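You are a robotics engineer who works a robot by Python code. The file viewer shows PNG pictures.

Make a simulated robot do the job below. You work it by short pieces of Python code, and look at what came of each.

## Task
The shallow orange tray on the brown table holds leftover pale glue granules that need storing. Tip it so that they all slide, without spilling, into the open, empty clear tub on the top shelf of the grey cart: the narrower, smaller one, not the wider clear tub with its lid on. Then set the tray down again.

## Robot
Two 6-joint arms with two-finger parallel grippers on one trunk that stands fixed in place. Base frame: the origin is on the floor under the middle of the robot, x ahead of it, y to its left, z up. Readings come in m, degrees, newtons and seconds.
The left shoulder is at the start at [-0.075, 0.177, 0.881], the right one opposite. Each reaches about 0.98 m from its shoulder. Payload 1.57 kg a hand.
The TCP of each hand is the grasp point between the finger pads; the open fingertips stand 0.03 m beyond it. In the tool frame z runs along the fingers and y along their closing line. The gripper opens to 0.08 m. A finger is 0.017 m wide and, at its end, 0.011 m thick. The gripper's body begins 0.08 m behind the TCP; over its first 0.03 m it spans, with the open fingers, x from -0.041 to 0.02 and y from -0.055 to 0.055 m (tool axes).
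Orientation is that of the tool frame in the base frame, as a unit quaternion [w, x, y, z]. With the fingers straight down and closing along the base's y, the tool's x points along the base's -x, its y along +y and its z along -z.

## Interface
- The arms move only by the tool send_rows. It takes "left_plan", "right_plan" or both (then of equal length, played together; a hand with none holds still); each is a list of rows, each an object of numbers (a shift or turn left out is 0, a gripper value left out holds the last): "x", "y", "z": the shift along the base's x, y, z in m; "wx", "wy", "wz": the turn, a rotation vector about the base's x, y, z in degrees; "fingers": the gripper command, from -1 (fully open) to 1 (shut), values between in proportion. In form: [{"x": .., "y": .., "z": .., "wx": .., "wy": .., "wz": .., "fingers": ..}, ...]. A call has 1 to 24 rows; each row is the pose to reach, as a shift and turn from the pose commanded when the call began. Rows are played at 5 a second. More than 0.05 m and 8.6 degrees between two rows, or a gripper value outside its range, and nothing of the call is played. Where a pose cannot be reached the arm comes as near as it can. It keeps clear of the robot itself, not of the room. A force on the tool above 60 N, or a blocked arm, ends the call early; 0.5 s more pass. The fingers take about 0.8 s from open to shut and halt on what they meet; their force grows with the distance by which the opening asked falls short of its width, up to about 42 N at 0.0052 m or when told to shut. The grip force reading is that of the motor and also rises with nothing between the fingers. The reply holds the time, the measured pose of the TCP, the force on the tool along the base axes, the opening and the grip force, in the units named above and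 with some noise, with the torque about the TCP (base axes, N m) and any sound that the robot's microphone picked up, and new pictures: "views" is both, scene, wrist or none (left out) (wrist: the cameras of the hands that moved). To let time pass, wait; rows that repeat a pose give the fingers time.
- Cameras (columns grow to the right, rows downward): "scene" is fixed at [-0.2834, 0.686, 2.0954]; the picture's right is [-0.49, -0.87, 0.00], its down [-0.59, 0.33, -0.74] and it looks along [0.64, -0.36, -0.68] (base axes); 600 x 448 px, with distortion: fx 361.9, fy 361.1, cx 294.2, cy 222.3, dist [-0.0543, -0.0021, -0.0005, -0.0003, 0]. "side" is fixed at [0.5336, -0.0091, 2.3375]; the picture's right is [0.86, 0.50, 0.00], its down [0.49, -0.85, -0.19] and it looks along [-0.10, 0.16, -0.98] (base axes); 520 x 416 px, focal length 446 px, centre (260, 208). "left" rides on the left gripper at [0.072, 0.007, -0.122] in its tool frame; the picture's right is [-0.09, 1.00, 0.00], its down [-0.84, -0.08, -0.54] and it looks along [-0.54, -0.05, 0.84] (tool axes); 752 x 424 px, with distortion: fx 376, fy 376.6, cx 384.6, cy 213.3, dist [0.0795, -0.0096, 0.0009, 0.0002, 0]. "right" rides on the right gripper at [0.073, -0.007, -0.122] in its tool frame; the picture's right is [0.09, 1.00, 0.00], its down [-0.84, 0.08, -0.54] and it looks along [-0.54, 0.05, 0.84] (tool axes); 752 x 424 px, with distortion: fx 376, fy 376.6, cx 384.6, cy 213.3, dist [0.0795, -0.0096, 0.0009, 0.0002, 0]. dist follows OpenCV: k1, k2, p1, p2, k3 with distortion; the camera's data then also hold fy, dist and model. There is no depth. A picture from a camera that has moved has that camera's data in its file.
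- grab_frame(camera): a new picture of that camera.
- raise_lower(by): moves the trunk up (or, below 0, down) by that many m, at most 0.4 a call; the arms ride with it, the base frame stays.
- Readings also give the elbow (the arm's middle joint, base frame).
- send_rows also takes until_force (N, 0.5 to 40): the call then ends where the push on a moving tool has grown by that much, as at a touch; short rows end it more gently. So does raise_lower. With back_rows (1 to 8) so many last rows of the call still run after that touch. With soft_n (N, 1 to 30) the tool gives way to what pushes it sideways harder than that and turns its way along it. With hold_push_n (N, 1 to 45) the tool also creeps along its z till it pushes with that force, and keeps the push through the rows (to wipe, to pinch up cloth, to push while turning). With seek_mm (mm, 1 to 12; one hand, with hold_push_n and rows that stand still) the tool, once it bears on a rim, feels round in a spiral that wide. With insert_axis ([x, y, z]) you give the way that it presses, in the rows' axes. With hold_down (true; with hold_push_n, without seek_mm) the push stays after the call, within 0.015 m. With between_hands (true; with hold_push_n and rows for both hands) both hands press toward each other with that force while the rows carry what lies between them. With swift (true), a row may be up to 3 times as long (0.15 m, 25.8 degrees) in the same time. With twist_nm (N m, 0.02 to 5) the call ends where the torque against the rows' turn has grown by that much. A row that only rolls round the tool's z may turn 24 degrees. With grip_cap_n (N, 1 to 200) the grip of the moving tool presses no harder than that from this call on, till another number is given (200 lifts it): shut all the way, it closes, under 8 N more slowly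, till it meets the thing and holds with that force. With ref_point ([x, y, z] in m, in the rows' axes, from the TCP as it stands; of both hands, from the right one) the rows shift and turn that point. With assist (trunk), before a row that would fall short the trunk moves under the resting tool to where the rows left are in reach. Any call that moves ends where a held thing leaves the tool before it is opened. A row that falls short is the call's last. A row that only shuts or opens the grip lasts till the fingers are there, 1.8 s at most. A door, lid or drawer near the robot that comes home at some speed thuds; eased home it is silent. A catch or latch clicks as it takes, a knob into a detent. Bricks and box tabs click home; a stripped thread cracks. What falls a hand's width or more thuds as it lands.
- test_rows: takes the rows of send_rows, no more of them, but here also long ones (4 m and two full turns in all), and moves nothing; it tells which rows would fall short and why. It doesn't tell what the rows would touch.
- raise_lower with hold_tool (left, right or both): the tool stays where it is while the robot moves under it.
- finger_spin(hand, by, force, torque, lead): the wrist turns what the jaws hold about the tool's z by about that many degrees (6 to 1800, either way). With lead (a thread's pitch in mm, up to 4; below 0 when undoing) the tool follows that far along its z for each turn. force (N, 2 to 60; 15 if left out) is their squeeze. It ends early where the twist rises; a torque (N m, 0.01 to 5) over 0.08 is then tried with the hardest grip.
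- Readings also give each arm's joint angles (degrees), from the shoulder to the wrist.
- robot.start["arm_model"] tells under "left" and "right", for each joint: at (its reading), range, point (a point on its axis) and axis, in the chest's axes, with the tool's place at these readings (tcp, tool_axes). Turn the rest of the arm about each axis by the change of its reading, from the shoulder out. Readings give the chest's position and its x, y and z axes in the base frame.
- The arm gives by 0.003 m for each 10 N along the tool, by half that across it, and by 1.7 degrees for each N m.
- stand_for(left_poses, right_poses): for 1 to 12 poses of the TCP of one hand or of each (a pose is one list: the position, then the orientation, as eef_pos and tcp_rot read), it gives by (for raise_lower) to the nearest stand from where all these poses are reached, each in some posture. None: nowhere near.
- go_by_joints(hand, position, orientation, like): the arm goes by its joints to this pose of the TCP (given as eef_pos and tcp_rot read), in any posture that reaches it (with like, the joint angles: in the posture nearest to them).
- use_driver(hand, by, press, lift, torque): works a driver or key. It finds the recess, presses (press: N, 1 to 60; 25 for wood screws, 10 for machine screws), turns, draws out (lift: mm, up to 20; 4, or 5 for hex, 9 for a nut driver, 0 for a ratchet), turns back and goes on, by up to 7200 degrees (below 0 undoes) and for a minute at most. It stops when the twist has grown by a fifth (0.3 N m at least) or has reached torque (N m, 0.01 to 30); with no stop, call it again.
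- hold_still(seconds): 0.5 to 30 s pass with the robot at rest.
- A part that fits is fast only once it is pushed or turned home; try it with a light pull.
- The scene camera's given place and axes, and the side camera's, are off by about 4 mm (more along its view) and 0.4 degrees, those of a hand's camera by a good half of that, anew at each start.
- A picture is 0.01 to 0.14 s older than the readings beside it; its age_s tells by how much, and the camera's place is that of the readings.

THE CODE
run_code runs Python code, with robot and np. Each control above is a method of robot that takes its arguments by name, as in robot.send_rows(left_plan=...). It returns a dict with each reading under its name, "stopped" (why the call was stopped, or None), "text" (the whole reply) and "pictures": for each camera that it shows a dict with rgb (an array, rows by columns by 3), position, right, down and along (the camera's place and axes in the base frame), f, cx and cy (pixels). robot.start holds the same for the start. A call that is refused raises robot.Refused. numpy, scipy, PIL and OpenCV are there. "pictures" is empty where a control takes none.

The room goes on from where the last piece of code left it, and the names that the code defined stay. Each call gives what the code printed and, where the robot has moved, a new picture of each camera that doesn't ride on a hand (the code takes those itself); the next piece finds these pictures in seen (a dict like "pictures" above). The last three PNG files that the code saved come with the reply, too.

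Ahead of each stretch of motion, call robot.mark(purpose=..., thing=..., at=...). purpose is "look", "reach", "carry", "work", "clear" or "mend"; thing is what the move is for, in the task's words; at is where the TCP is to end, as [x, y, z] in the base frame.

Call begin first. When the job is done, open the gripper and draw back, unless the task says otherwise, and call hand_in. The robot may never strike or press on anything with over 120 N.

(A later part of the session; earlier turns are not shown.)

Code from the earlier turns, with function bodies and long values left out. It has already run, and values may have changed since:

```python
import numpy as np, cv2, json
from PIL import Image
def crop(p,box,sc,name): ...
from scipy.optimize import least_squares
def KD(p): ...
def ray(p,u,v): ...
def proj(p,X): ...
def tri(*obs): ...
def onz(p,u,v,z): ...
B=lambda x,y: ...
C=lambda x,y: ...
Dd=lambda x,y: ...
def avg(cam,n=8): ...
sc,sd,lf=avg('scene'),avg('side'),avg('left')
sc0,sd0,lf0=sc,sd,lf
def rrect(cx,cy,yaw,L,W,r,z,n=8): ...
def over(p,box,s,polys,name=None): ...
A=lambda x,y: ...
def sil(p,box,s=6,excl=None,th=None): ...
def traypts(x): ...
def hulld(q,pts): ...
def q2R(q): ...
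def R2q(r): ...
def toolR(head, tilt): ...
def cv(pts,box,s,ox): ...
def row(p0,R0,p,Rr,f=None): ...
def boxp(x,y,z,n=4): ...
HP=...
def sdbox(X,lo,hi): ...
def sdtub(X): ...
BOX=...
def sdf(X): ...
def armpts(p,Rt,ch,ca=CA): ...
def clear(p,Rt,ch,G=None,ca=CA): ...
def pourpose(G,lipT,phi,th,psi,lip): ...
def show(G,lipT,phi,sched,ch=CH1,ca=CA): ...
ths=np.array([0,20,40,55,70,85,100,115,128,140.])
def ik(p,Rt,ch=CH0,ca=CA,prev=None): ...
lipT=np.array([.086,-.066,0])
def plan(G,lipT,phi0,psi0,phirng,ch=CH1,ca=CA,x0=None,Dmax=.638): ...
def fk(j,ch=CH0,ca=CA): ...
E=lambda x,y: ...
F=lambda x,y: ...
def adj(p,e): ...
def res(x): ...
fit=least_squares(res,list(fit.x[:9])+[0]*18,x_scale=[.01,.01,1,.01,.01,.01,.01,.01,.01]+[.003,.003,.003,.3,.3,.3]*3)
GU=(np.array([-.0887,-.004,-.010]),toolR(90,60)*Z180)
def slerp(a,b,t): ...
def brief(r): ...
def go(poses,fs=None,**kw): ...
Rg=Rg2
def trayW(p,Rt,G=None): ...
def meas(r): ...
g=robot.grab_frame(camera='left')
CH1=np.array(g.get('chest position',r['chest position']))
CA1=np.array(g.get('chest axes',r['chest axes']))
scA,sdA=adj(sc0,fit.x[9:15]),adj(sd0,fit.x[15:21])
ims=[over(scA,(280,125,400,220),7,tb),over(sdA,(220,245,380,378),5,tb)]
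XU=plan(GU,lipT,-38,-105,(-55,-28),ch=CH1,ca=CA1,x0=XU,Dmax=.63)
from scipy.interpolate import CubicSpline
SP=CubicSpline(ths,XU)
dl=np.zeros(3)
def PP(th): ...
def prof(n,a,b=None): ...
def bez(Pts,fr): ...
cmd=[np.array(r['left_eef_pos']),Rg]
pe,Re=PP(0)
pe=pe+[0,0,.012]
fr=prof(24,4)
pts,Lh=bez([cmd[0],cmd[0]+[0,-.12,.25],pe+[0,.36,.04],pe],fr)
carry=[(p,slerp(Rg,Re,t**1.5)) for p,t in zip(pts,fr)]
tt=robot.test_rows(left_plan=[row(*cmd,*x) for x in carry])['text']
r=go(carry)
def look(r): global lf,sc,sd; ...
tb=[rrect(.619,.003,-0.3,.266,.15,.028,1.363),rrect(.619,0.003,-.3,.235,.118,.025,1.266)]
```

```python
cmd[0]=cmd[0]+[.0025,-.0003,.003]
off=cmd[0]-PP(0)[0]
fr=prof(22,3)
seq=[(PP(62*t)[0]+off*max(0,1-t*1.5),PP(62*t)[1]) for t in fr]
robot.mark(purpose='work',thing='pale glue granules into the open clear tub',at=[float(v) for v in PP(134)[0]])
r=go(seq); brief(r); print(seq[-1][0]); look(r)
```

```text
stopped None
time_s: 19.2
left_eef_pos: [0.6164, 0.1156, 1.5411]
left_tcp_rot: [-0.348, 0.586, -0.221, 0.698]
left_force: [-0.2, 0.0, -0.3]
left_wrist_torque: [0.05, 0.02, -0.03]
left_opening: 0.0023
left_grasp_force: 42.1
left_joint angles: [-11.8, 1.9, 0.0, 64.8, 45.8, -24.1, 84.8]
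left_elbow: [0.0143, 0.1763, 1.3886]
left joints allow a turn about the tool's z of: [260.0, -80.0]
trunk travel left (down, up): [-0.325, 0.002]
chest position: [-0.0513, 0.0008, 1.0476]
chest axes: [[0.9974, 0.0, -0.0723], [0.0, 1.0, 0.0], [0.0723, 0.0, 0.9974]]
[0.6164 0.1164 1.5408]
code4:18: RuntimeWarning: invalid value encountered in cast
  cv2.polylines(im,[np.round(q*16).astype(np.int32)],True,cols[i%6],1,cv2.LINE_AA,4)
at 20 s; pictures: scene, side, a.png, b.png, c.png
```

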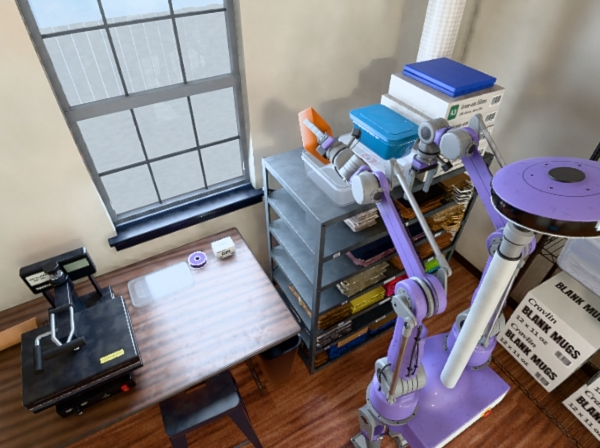

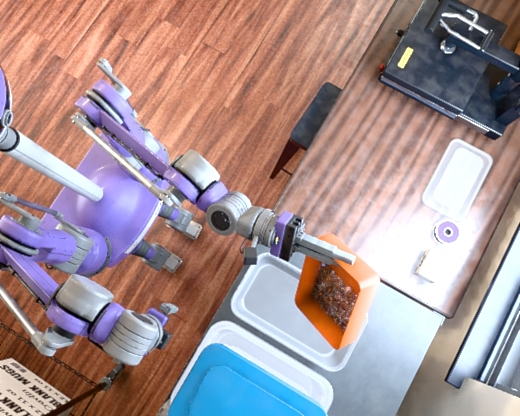

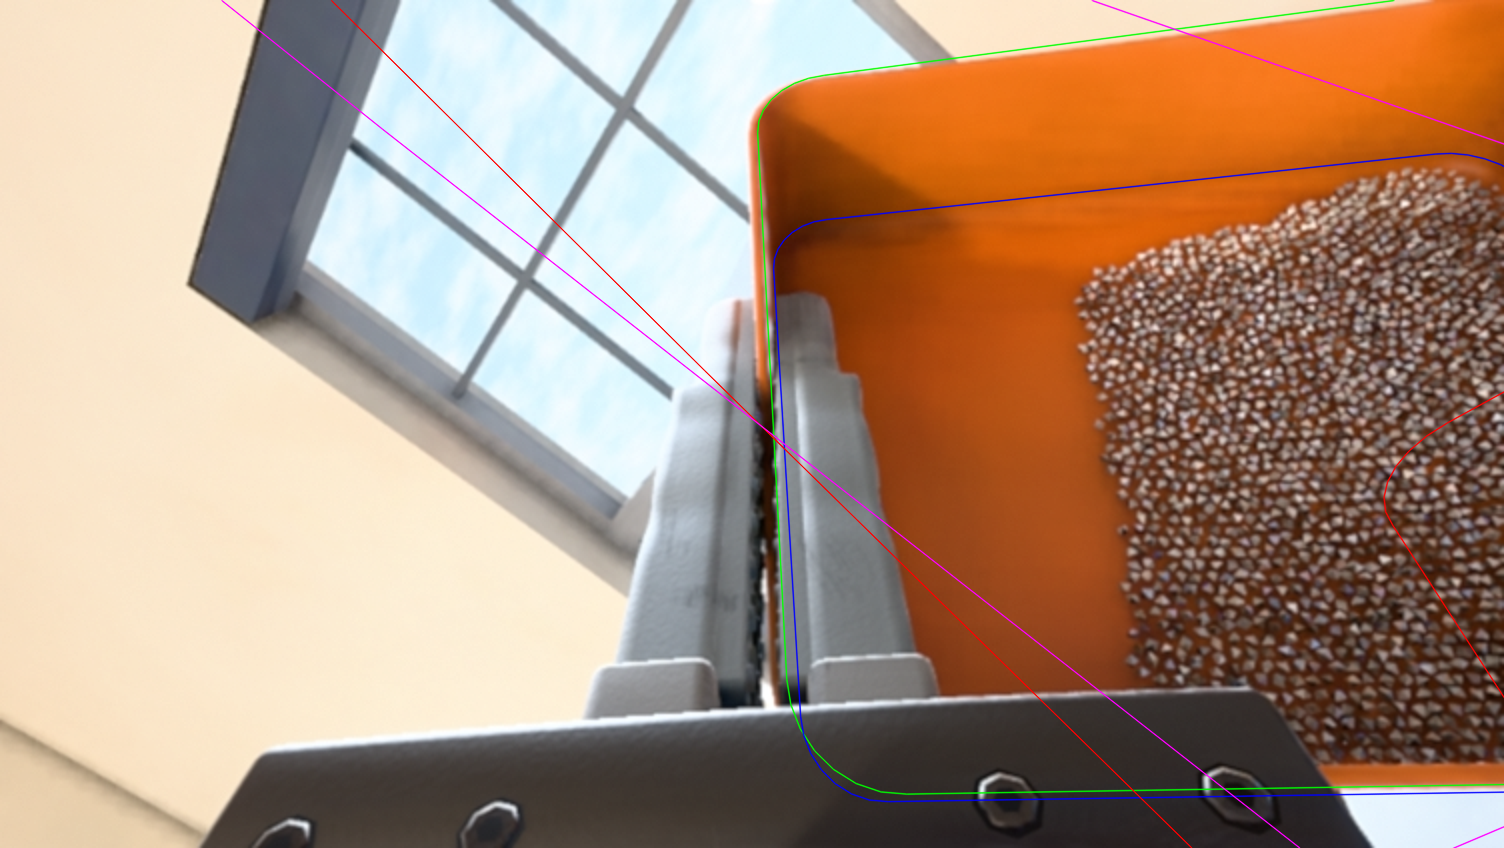

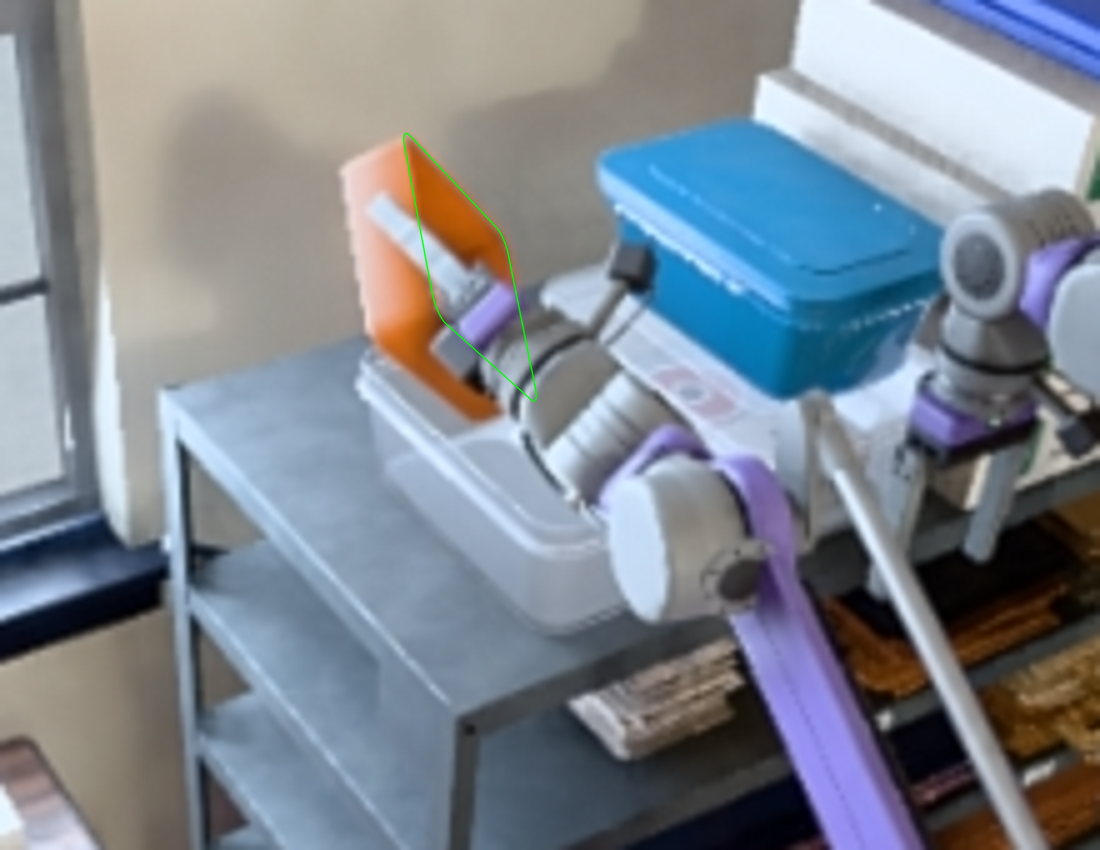

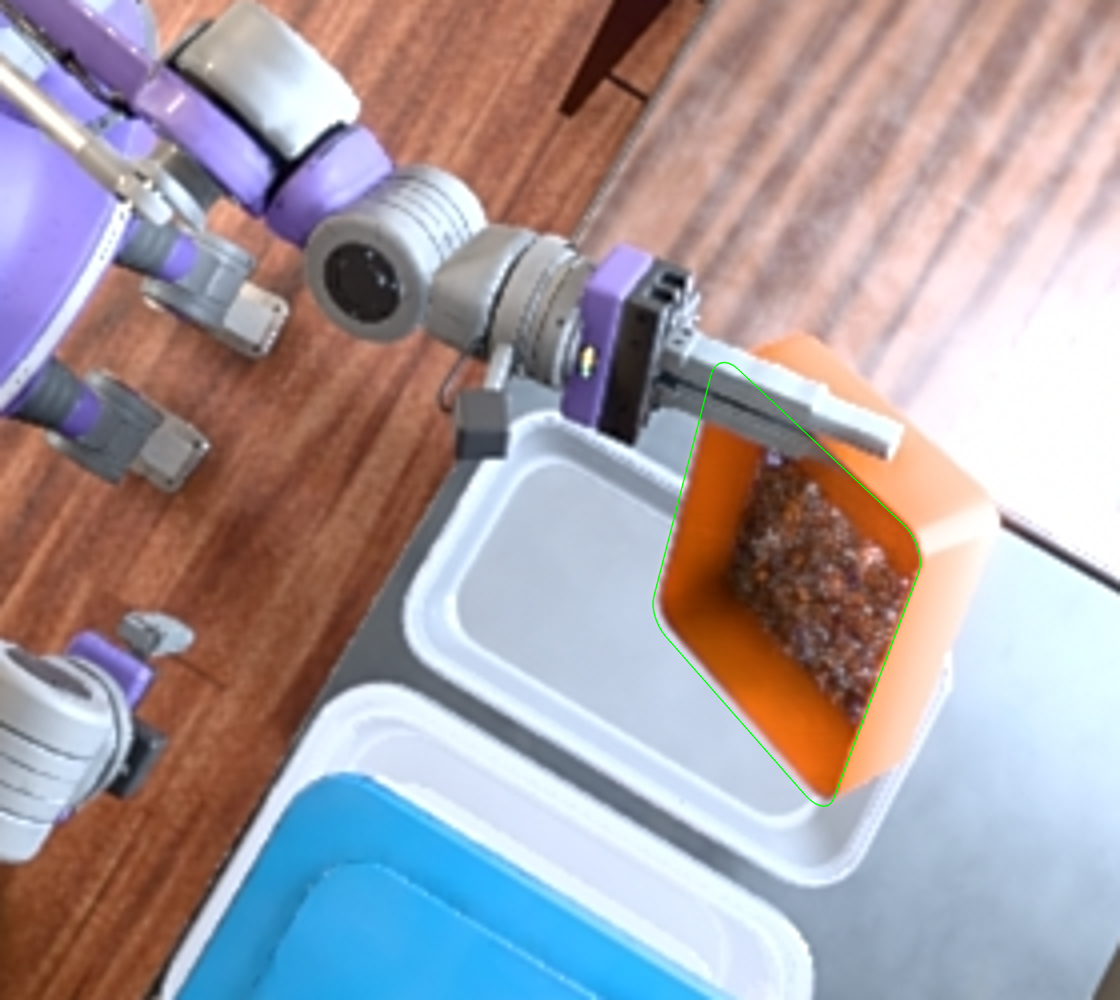

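```python
BOX['rarm']=((.0,-.25,1.3),(.43,-.105,1.64))
HP[-2]=[.076,.007,-.128,.027]
xs=SP(62.)
th2=np.array([62,70,78,86,94,102,112,124,136.])
EDGE=np.array([[.09,.062,0],[.09,0,0],[.086,-.066,0],[-.025,-.07,0]])
def inmargin(X):
    q=np.abs(X[:,:2]-[.619,.003])-[.128-.028,.070-.028]
    return -(np.linalg.norm(np.maximum(q,0),axis=1)+np.minimum(q.max(1),0)-.028)
def one(th,x):
    phi,psi=x[0]*100,x[1]*100;lip=x[2:]
    p,Rt=pourpose(GU,lipT,phi,th,psi,lip); j,D=ik(p,Rt,CH1,CA1); c=clear(p,Rt,CH1,GU,CA1)
    pos=lambda v:np.maximum(v,0)
    d=np.array([np.cos(np.radians(psi)),np.sin(np.radians(psi)),0]); Ew=Rt.apply(GU[1].inv().apply(EDGE-GU[0]))+p
    m0,m1=inmargin(Ew),inmargin(Ew+d*.04); w=np.clip((th-64)/18,0,1)*(1 if th<115 else .4)
    return np.r_[pos(D-.63)*300,pos(24+j[4])*.15,pos(.03-c[0])*400,pos(.035-c[1])*300,pos(.016-c[2])*500,w*pos(.03-m0)*150,w*pos(.03-m1)*150,(lip[2]-1.36)*50,(phi+38)*.1,(lip[0]-.6)*10],j,c,m0,m1
def f(X):
    X=np.vstack([xs,X.reshape(-1,5)]); V=np.diff(X,axis=0)/np.diff(th2)[:,None]*15
    return np.concatenate([one(t,x)[0] for t,x in zip(th2[1:],X[1:])]+[(V*[3,2,8,8,8]).ravel(),(np.diff(V,axis=0)*[10,8,50,50,50]).ravel()])
o=least_squares(f,SP(th2[1:]).ravel(),x_scale=np.tile([.1,.1,.01,.01,.01],len(th2)-1),max_nfev=40)
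X2=np.vstack([xs,o.x.reshape(-1,5)])
for t,x in zip(th2,X2):
    _,j,c,m0,m1=one(t,x); print(t,np.round(x[:2]*100),np.round(x[2:],3),np.round(j),np.round(c,3),np.round(m0,3),np.round(m1,3))
crop(sd,(285,225,385,355),8,'a.png')
```

```text
62.0 [ -36. -128.] [0.6   0.012 1.388] [-12.   2.  65.  46. -24.  85.] [0.085 0.138 0.017] [ 0.039  0.057  0.061 -0.013] [0.008 0.026 0.047 0.018]
70.0 [ -39. -116.] [0.602 0.007 1.38 ] [-21.  -0.  71.  55. -46.  66.] [0.067 0.1   0.016] [0.042 0.063 0.066 0.008] [0.018 0.027 0.038 0.04 ]
78.0 [ -42. -109.] [0.605 0.009 1.379] [-26.   1.  75.  52. -58.  59.] [0.03  0.067 0.016] [0.044 0.067 0.064 0.023] [0.022 0.029 0.038 0.033]
86.0 [ -42. -108.] [0.609 0.018 1.383] [-26.   1.  77.  45. -58.  58.] [0.029 0.066 0.015] [0.044 0.068 0.055 0.025] [0.022 0.034 0.048 0.033]
94.0 [ -42. -107.] [0.614 0.031 1.379] [-26.   1.  80.  39. -58.  55.] [0.03  0.066 0.016] [0.04  0.06  0.042 0.025] [0.026 0.042 0.06  0.037]
102.0 [ -40. -106.] [0.619 0.042 1.376] [-25.   2.  82.  33. -57.  52.] [0.03  0.067 0.016] [0.036 0.053 0.031 0.027] [0.027 0.048 0.069 0.041]
112.0 [ -38. -108.] [0.623 0.052 1.374] [-24.   1.  85.  23. -53.  52.] [0.029 0.077 0.016] [0.034 0.051 0.021 0.029] [0.022 0.051 0.059 0.042]
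124.0 [ -35. -115.] [0.622 0.057 1.378] [-20.  -2.  87.   4. -48.  62.] [0.03  0.094 0.016] [0.043 0.057 0.016 0.031] [0.007 0.047 0.052 0.032]
136.0 [ -30. -123.] [0.615 0.062 1.383] [-17.  -4.  88. -15. -47.  72.] [0.029 0.104 0.017] [0.031 0.061 0.011 0.034] [-0.003  0.046  0.044  0.016]
at 20 s; pictures: a.png
```

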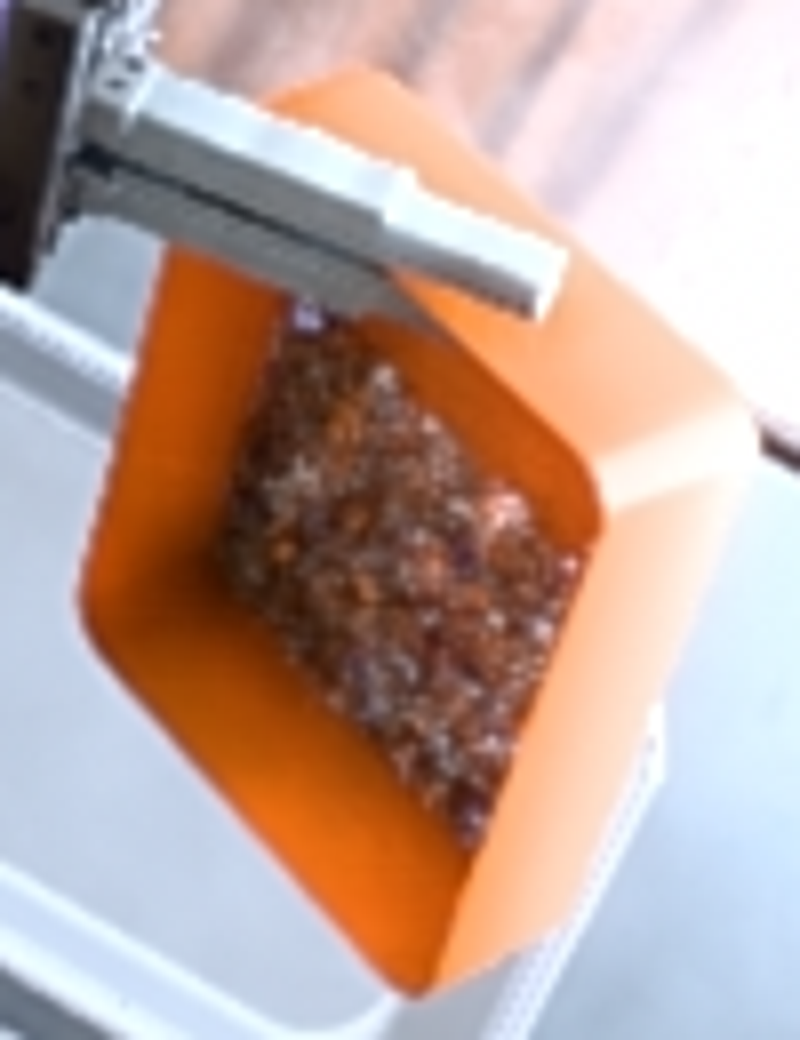

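```python
SP1=SP; SP=CubicSpline(th2,X2)
seq=[PP(62+23*t) for t in prof(16,3,2)]
tt=robot.test_rows(left_plan=[row(*cmd,*x) for x in seq])['text']; print(tt, np.min([clear(*x,CH1,GU,CA1) for x in seq],0))
assert 'every row' in tt
def look(r):
    global sc,sd,lf
    sc,sd,lf=avg('scene',2),avg('side',3),avg('left',1)
    over(lf,(0,0,752,424),2,[],'a.png');over(sc,(230,80,450,250),5,[],'b.png');over(sd,(130,170,410,400),4,[],'c.png')
r=go(seq); brief(r); look(r)
```

```text
every row is in reach [0.027  0.0644 0.0146]
stopped None
time_s: 23.5
left_eef_pos: [0.5482, 0.064, 1.551]
left_tcp_rot: [-0.58, 0.454, -0.162, 0.656]
left_force: [-0.1, 0.5, -0.6]
left_wrist_torque: [0.03, 0.05, -0.03]
left_opening: 0.0027
left_grasp_force: 42.0
left_joint angles: [-26.4, 0.2, 0.0, 76.8, 46.1, -58.3, 57.6]
left_elbow: [0.0081, 0.1781, 1.3877]
left joints allow a turn about the tool's z of: [230.0, -110.0]
trunk travel left (down, up): [-0.325, 0.002]
chest position: [-0.0514, 0.0008, 1.0476]
chest axes: [[0.9974, 0.0, -0.0723], [0.0, 1.0, 0.0], [0.0723, 0.0, 0.9974]]
at 24 s; pictures: scene, side, a.png, b.png, c.png
```

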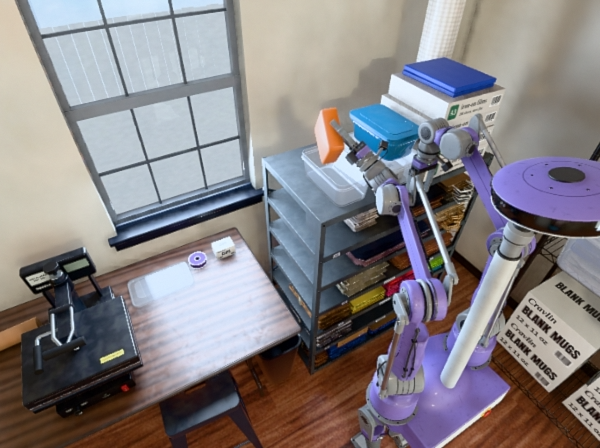

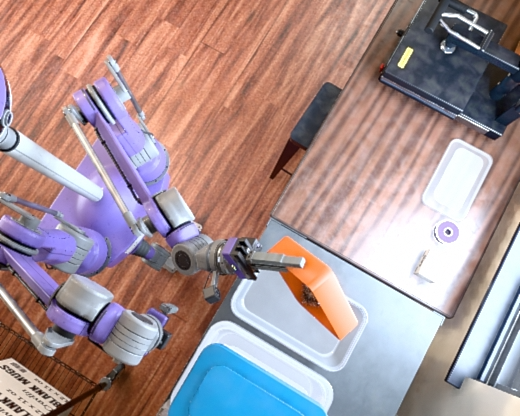

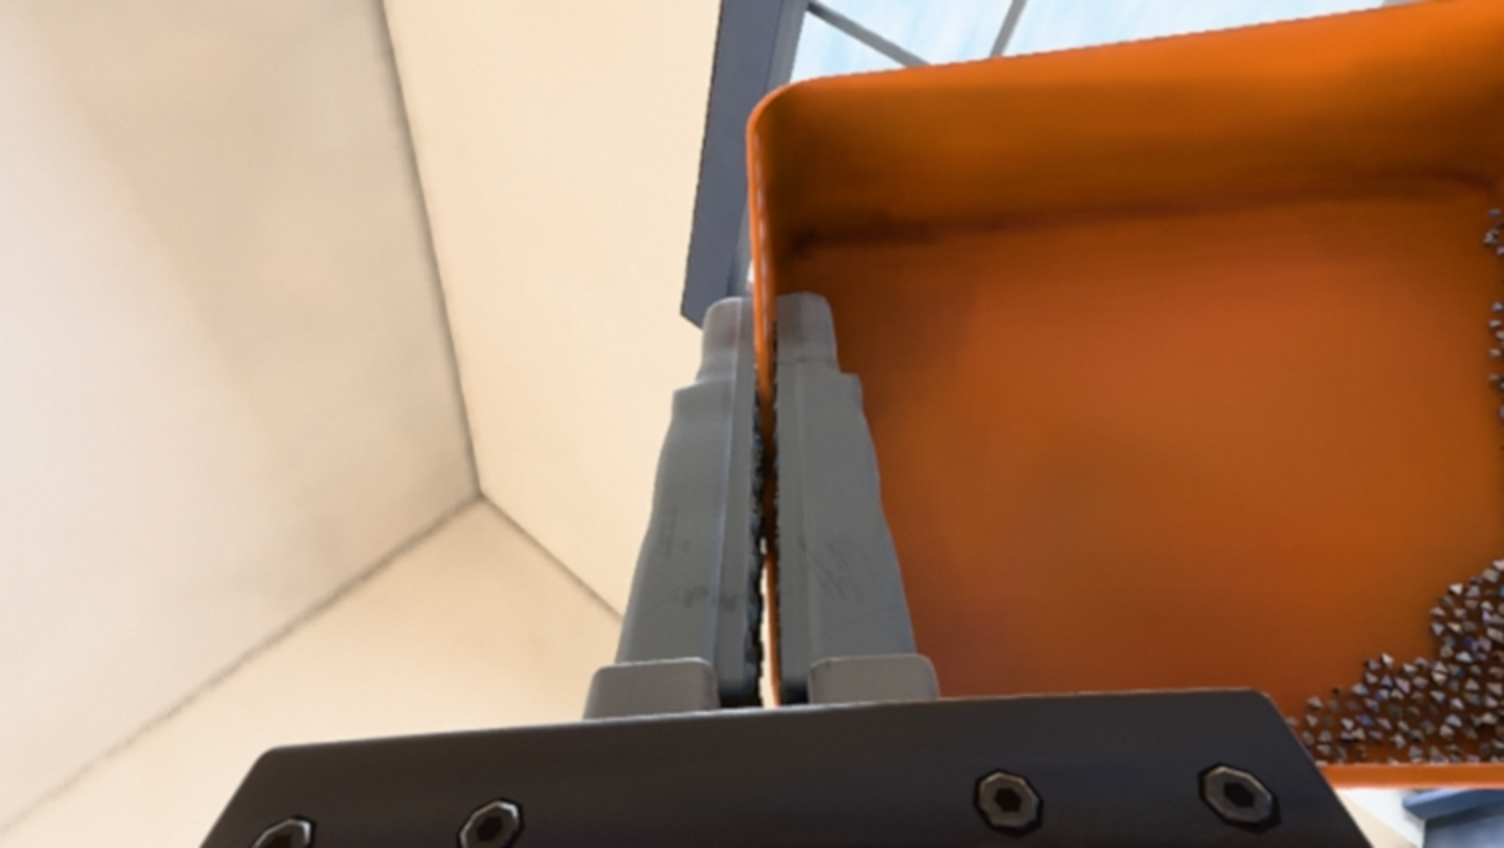

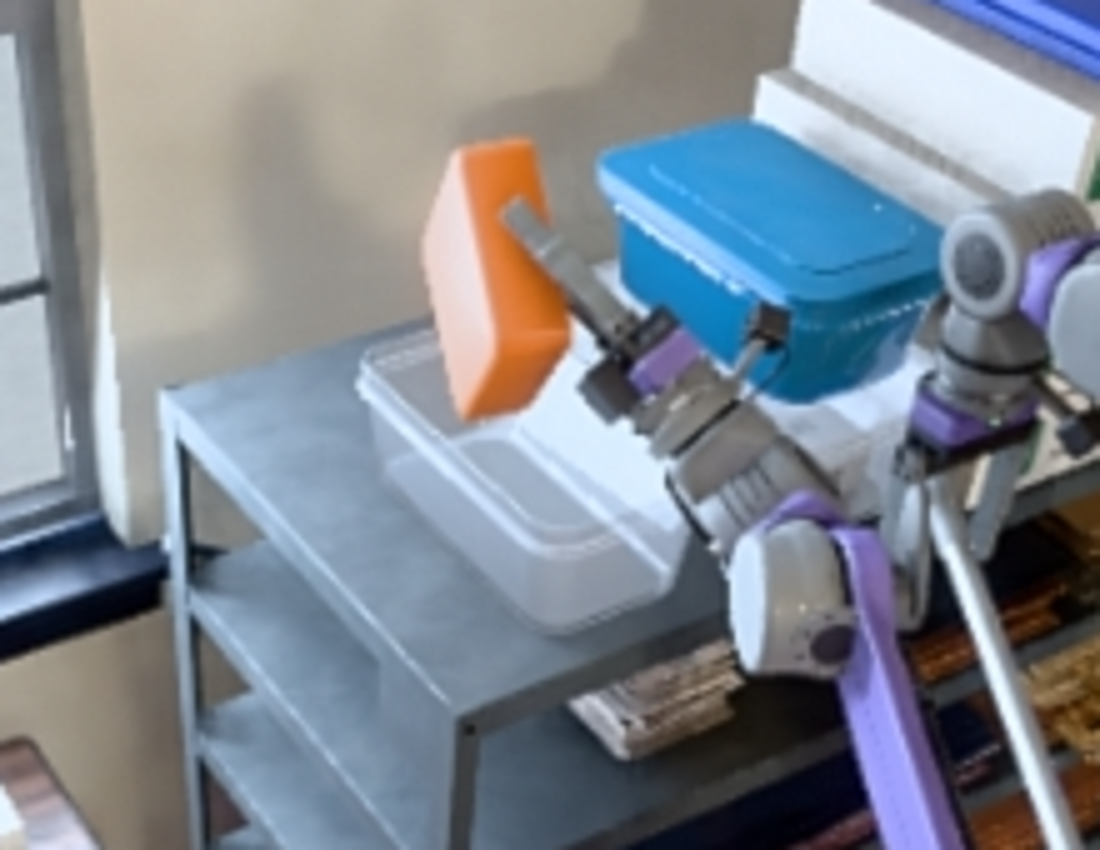

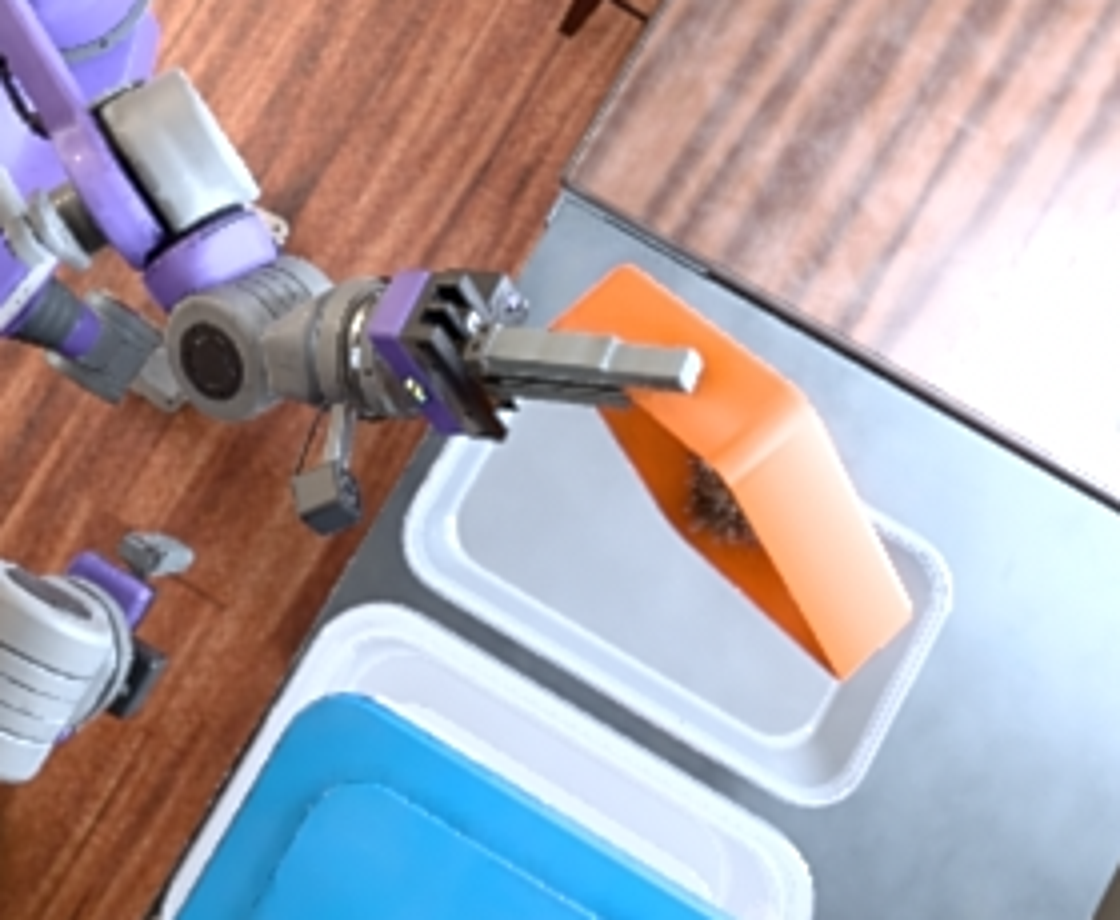

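```python
xs=SP(85.)
th2=np.array([85,92,100,108,116,124,132,141,150.])
EDGE=np.array([[.09,.0,0],[.086,-.066,0],[.04,-.07,0]])
def one(th,x):
    phi,psi=x[0]*100,x[1]*100;lip=x[2:]
    p,Rt=pourpose(GU,lipT,phi,th,psi,lip); j,D=ik(p,Rt,CH1,CA1); c=clear(p,Rt,CH1,GU,CA1)
    pos=lambda v:np.maximum(v,0)
    d=np.array([np.cos(np.radians(psi)),np.sin(np.radians(psi)),0]); Ew=Rt.apply(GU[1].inv().apply(EDGE-GU[0]))+p
    m0,m1=inmargin(Ew),inmargin(Ew+d*.04)
    return np.r_[pos(24+j[4])*.15,pos(.03-c[0])*500,pos(.035-c[1])*300,pos(.016-c[2])*600,pos(.035-m0)*150,pos(.028-m1)*150,(lip[1]-.02)*100,(lip[2]-1.355)*70,(phi+43)*.15,(lip[0]-.62)*12],j,c,m0,m1
o=least_squares(f,SP1(th2[1:]).ravel(),x_scale=np.tile([.1,.1,.01,.01,.01],len(th2)-1),max_nfev=40)
X3=np.vstack([xs,o.x.reshape(-1,5)])
for t,x in zip(th2,X3):
    _,j,c,m0,m1=one(t,x); print(t,np.round(x[:2]*100),np.round(x[2:],3),np.round(j),np.round(c,3),np.round(m0,3),np.round(m1,3))
SP2=SP;SP=CubicSpline(th2,X3)
print(robot.test_rows(left_plan=[row(*cmd,*PP(t)) for t in np.linspace(88,150,22)])['text'])
```

```text
85.0 [ -42. -109.] [0.608 0.017 1.382] [-26.   1.  77.  46. -58.  58.] [0.029 0.066 0.015] [0.069 0.056 0.043] [0.033 0.046 0.059]
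92.0 [ -43. -113.] [0.606 0.019 1.379] [-25.  -1.  80.  37. -55.  62.] [0.032 0.078 0.016] [0.065 0.054 0.042] [0.028 0.049 0.061]
100.0 [ -43. -116.] [0.604 0.023 1.373] [-23.  -4.  84.  25. -52.  68.] [0.032 0.093 0.016] [0.061 0.05  0.039] [0.025 0.055 0.062]
108.0 [ -43. -119.] [0.6   0.028 1.368] [-21.  -5.  88.  13. -52.  73.] [0.035 0.106 0.016] [0.059 0.045 0.037] [0.024 0.06  0.055]
116.0 [ -43. -121.] [0.596 0.032 1.362] [-19.  -6.  91.   3. -52.  77.] [0.034 0.115 0.016] [0.057 0.041 0.035] [0.022 0.065 0.048]
124.0 [ -42. -123.] [0.592 0.035 1.358] [-18.  -7.  94.  -7. -54.  81.] [0.031 0.109 0.016] [0.054 0.038 0.034] [0.021 0.068 0.041]
132.0 [ -42. -125.] [0.587 0.037 1.358] [-16.  -8.  96. -17. -56.  83.] [0.03  0.106 0.017] [0.052 0.036 0.034] [0.019 0.069 0.033]
141.0 [ -41. -127.] [0.582 0.039 1.36 ] [-14.  -8.  99. -26. -60.  86.] [0.03  0.102 0.02 ] [0.049 0.034 0.034] [0.017 0.066 0.025]
150.0 [ -41. -128.] [0.58  0.04  1.362] [-12.  -7. 101. -35. -64.  86.] [0.029 0.096 0.016] [0.047 0.033 0.034] [0.016 0.064 0.021]
every row is in reach
at 24 s; pictures: scene, side
```

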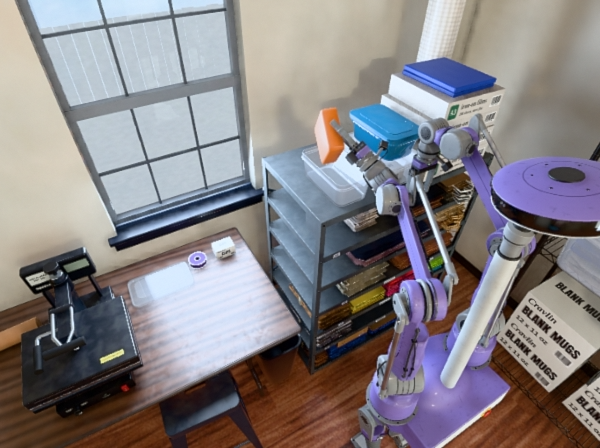

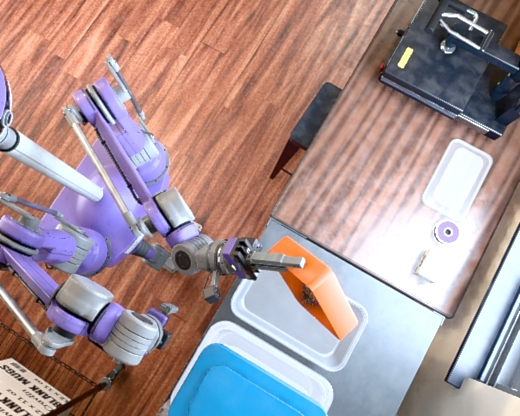

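```python
seq=[PP(85+35*t) for t in prof(20,2,2)]
robot.mark(purpose='work',thing='pale glue granules into the open clear tub',at=[float(v) for v in PP(142)[0]])
r=go(seq); brief(r); look(r)
```

```text
stopped None
time_s: 28.7
left_eef_pos: [0.4926, 0.0078, 1.512]
left_tcp_rot: [-0.618, 0.168, -0.305, 0.705]
left_force: [1.0, 0.3, -1.6]
left_wrist_torque: [0.0, 0.07, 0.04]
left_opening: 0.0022
left_grasp_force: 41.8
left_joint angles: [-18.7, -6.9, 0.0, 92.7, -2.3, -53.2, 79.0]
left_elbow: [-0.0351, 0.1896, 1.3901]
left joints allow a turn about the tool's z of: [250.0, -90.0]
trunk travel left (down, up): [-0.325, 0.002]
chest position: [-0.0514, 0.0008, 1.0476]
chest axes: [[0.9974, 0.0, -0.0723], [0.0, 1.0, 0.0], [0.0723, 0.0, 0.9974]]
at 29 s; pictures: scene, side, a.png, b.png, c.png
```

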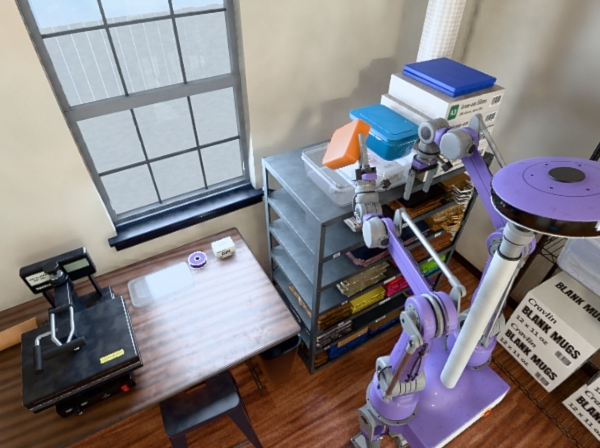

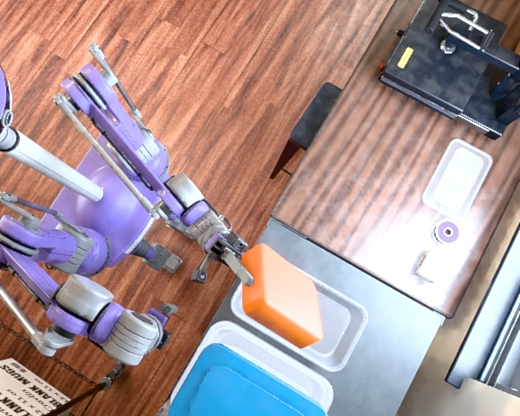

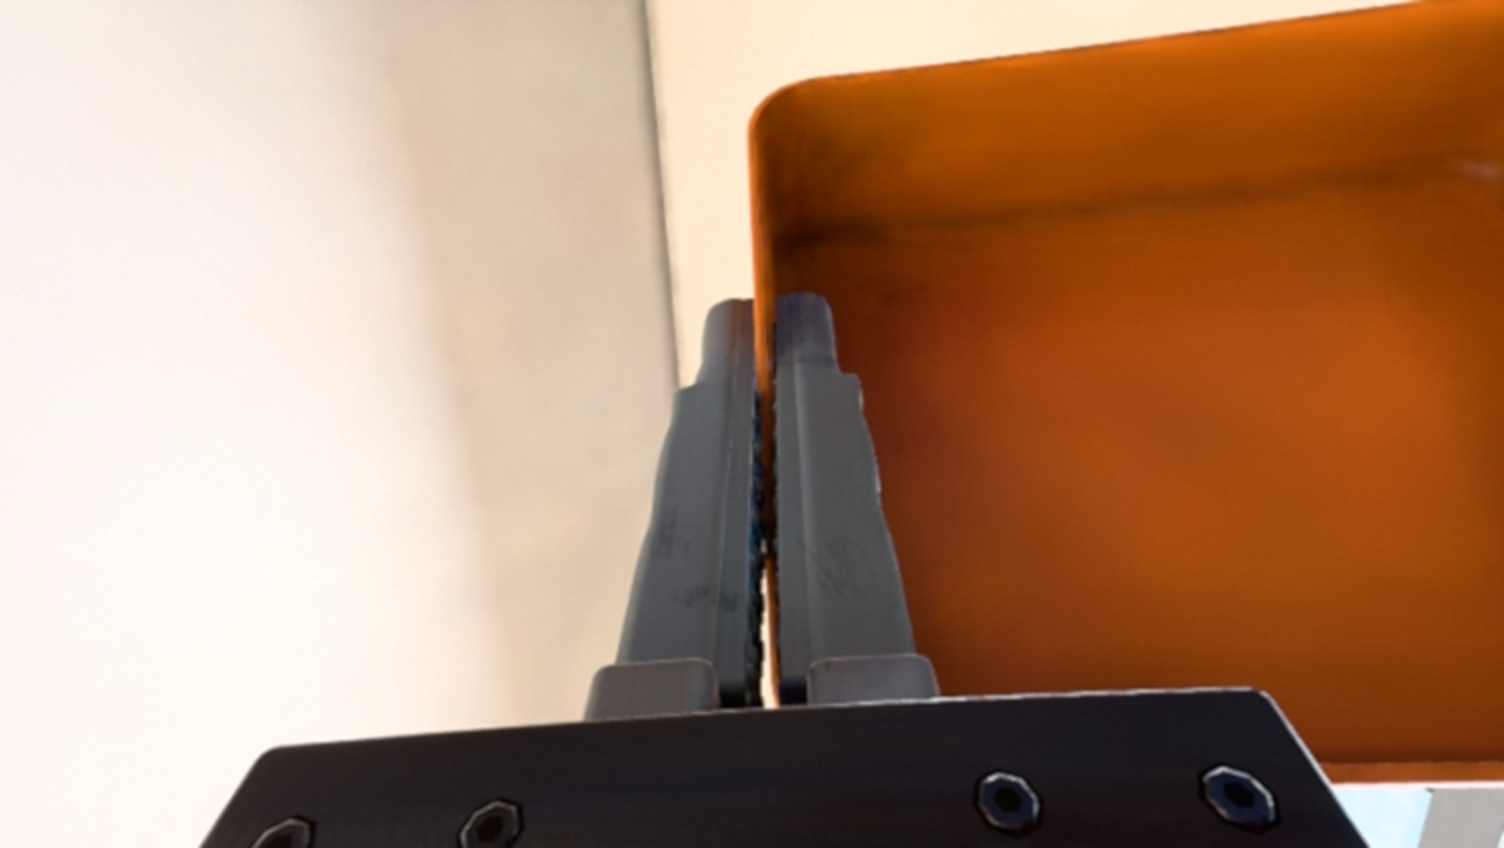

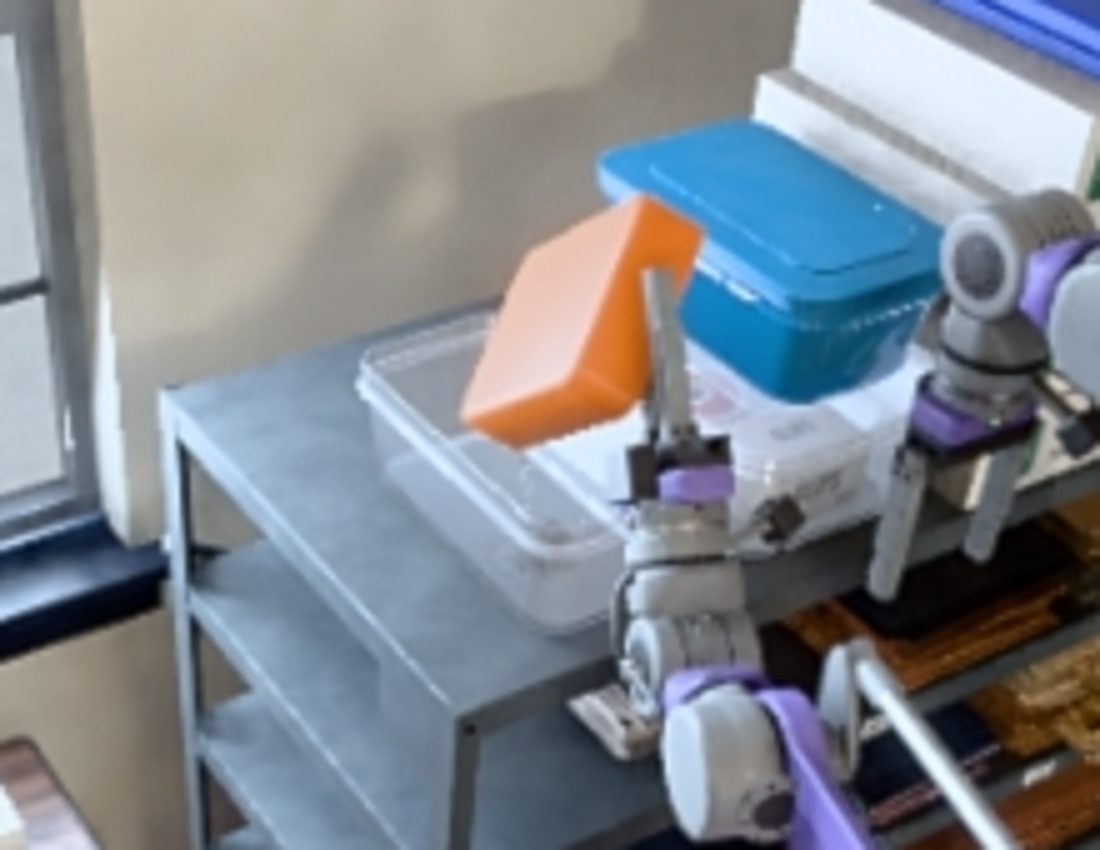

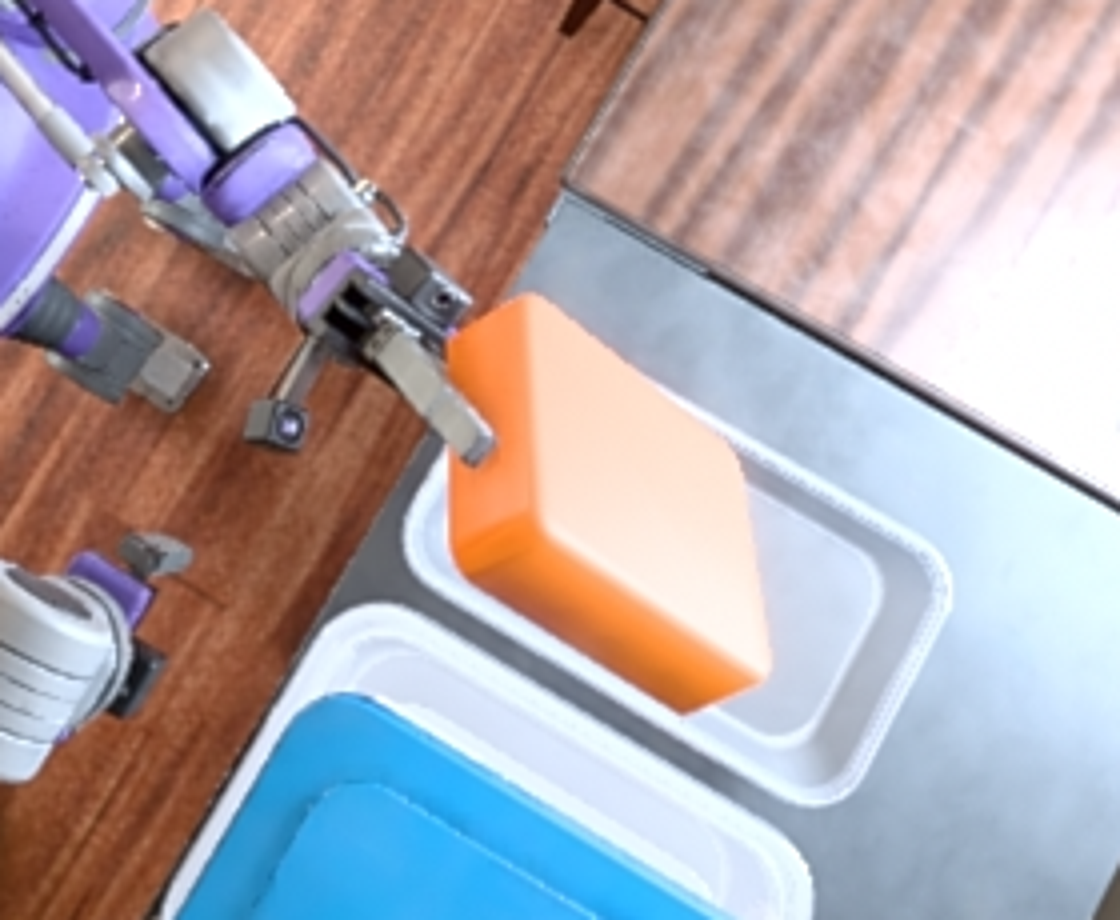

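```python
seq=[PP(120+23*t) for t in prof(11,2,2)]+[PP(143)]*3
r=go(seq); brief(r); look(r)
```

```text
stopped None
time_s: 33.1
left_eef_pos: [0.4493, -0.0254, 1.4723]
left_tcp_rot: [-0.64, -0.025, -0.36, 0.679]
left_force: [-0.1, 0.5, -0.8]
left_mean force: [0.42, -0.16, -0.78]
left_wrist_torque: [-0.01, 0.06, 0.02]
left_opening: 0.0022
left_grasp_force: 41.9
left_joint angles: [-13.7, -8.1, 0.0, 98.9, -28.4, -61.0, 85.9]
left_elbow: [-0.0454, 0.1867, 1.3889]
left joints allow a turn about the tool's z of: [250.0, -80.0]
trunk travel left (down, up): [-0.325, 0.002]
chest position: [-0.0514, 0.0008, 1.0476]
chest axes: [[0.9974, 0.0, -0.0723], [0.0, 1.0, 0.0], [0.0723, 0.0, 0.9974]]
at 33 s; pictures: scene, side, a.png, b.png, c.png
```

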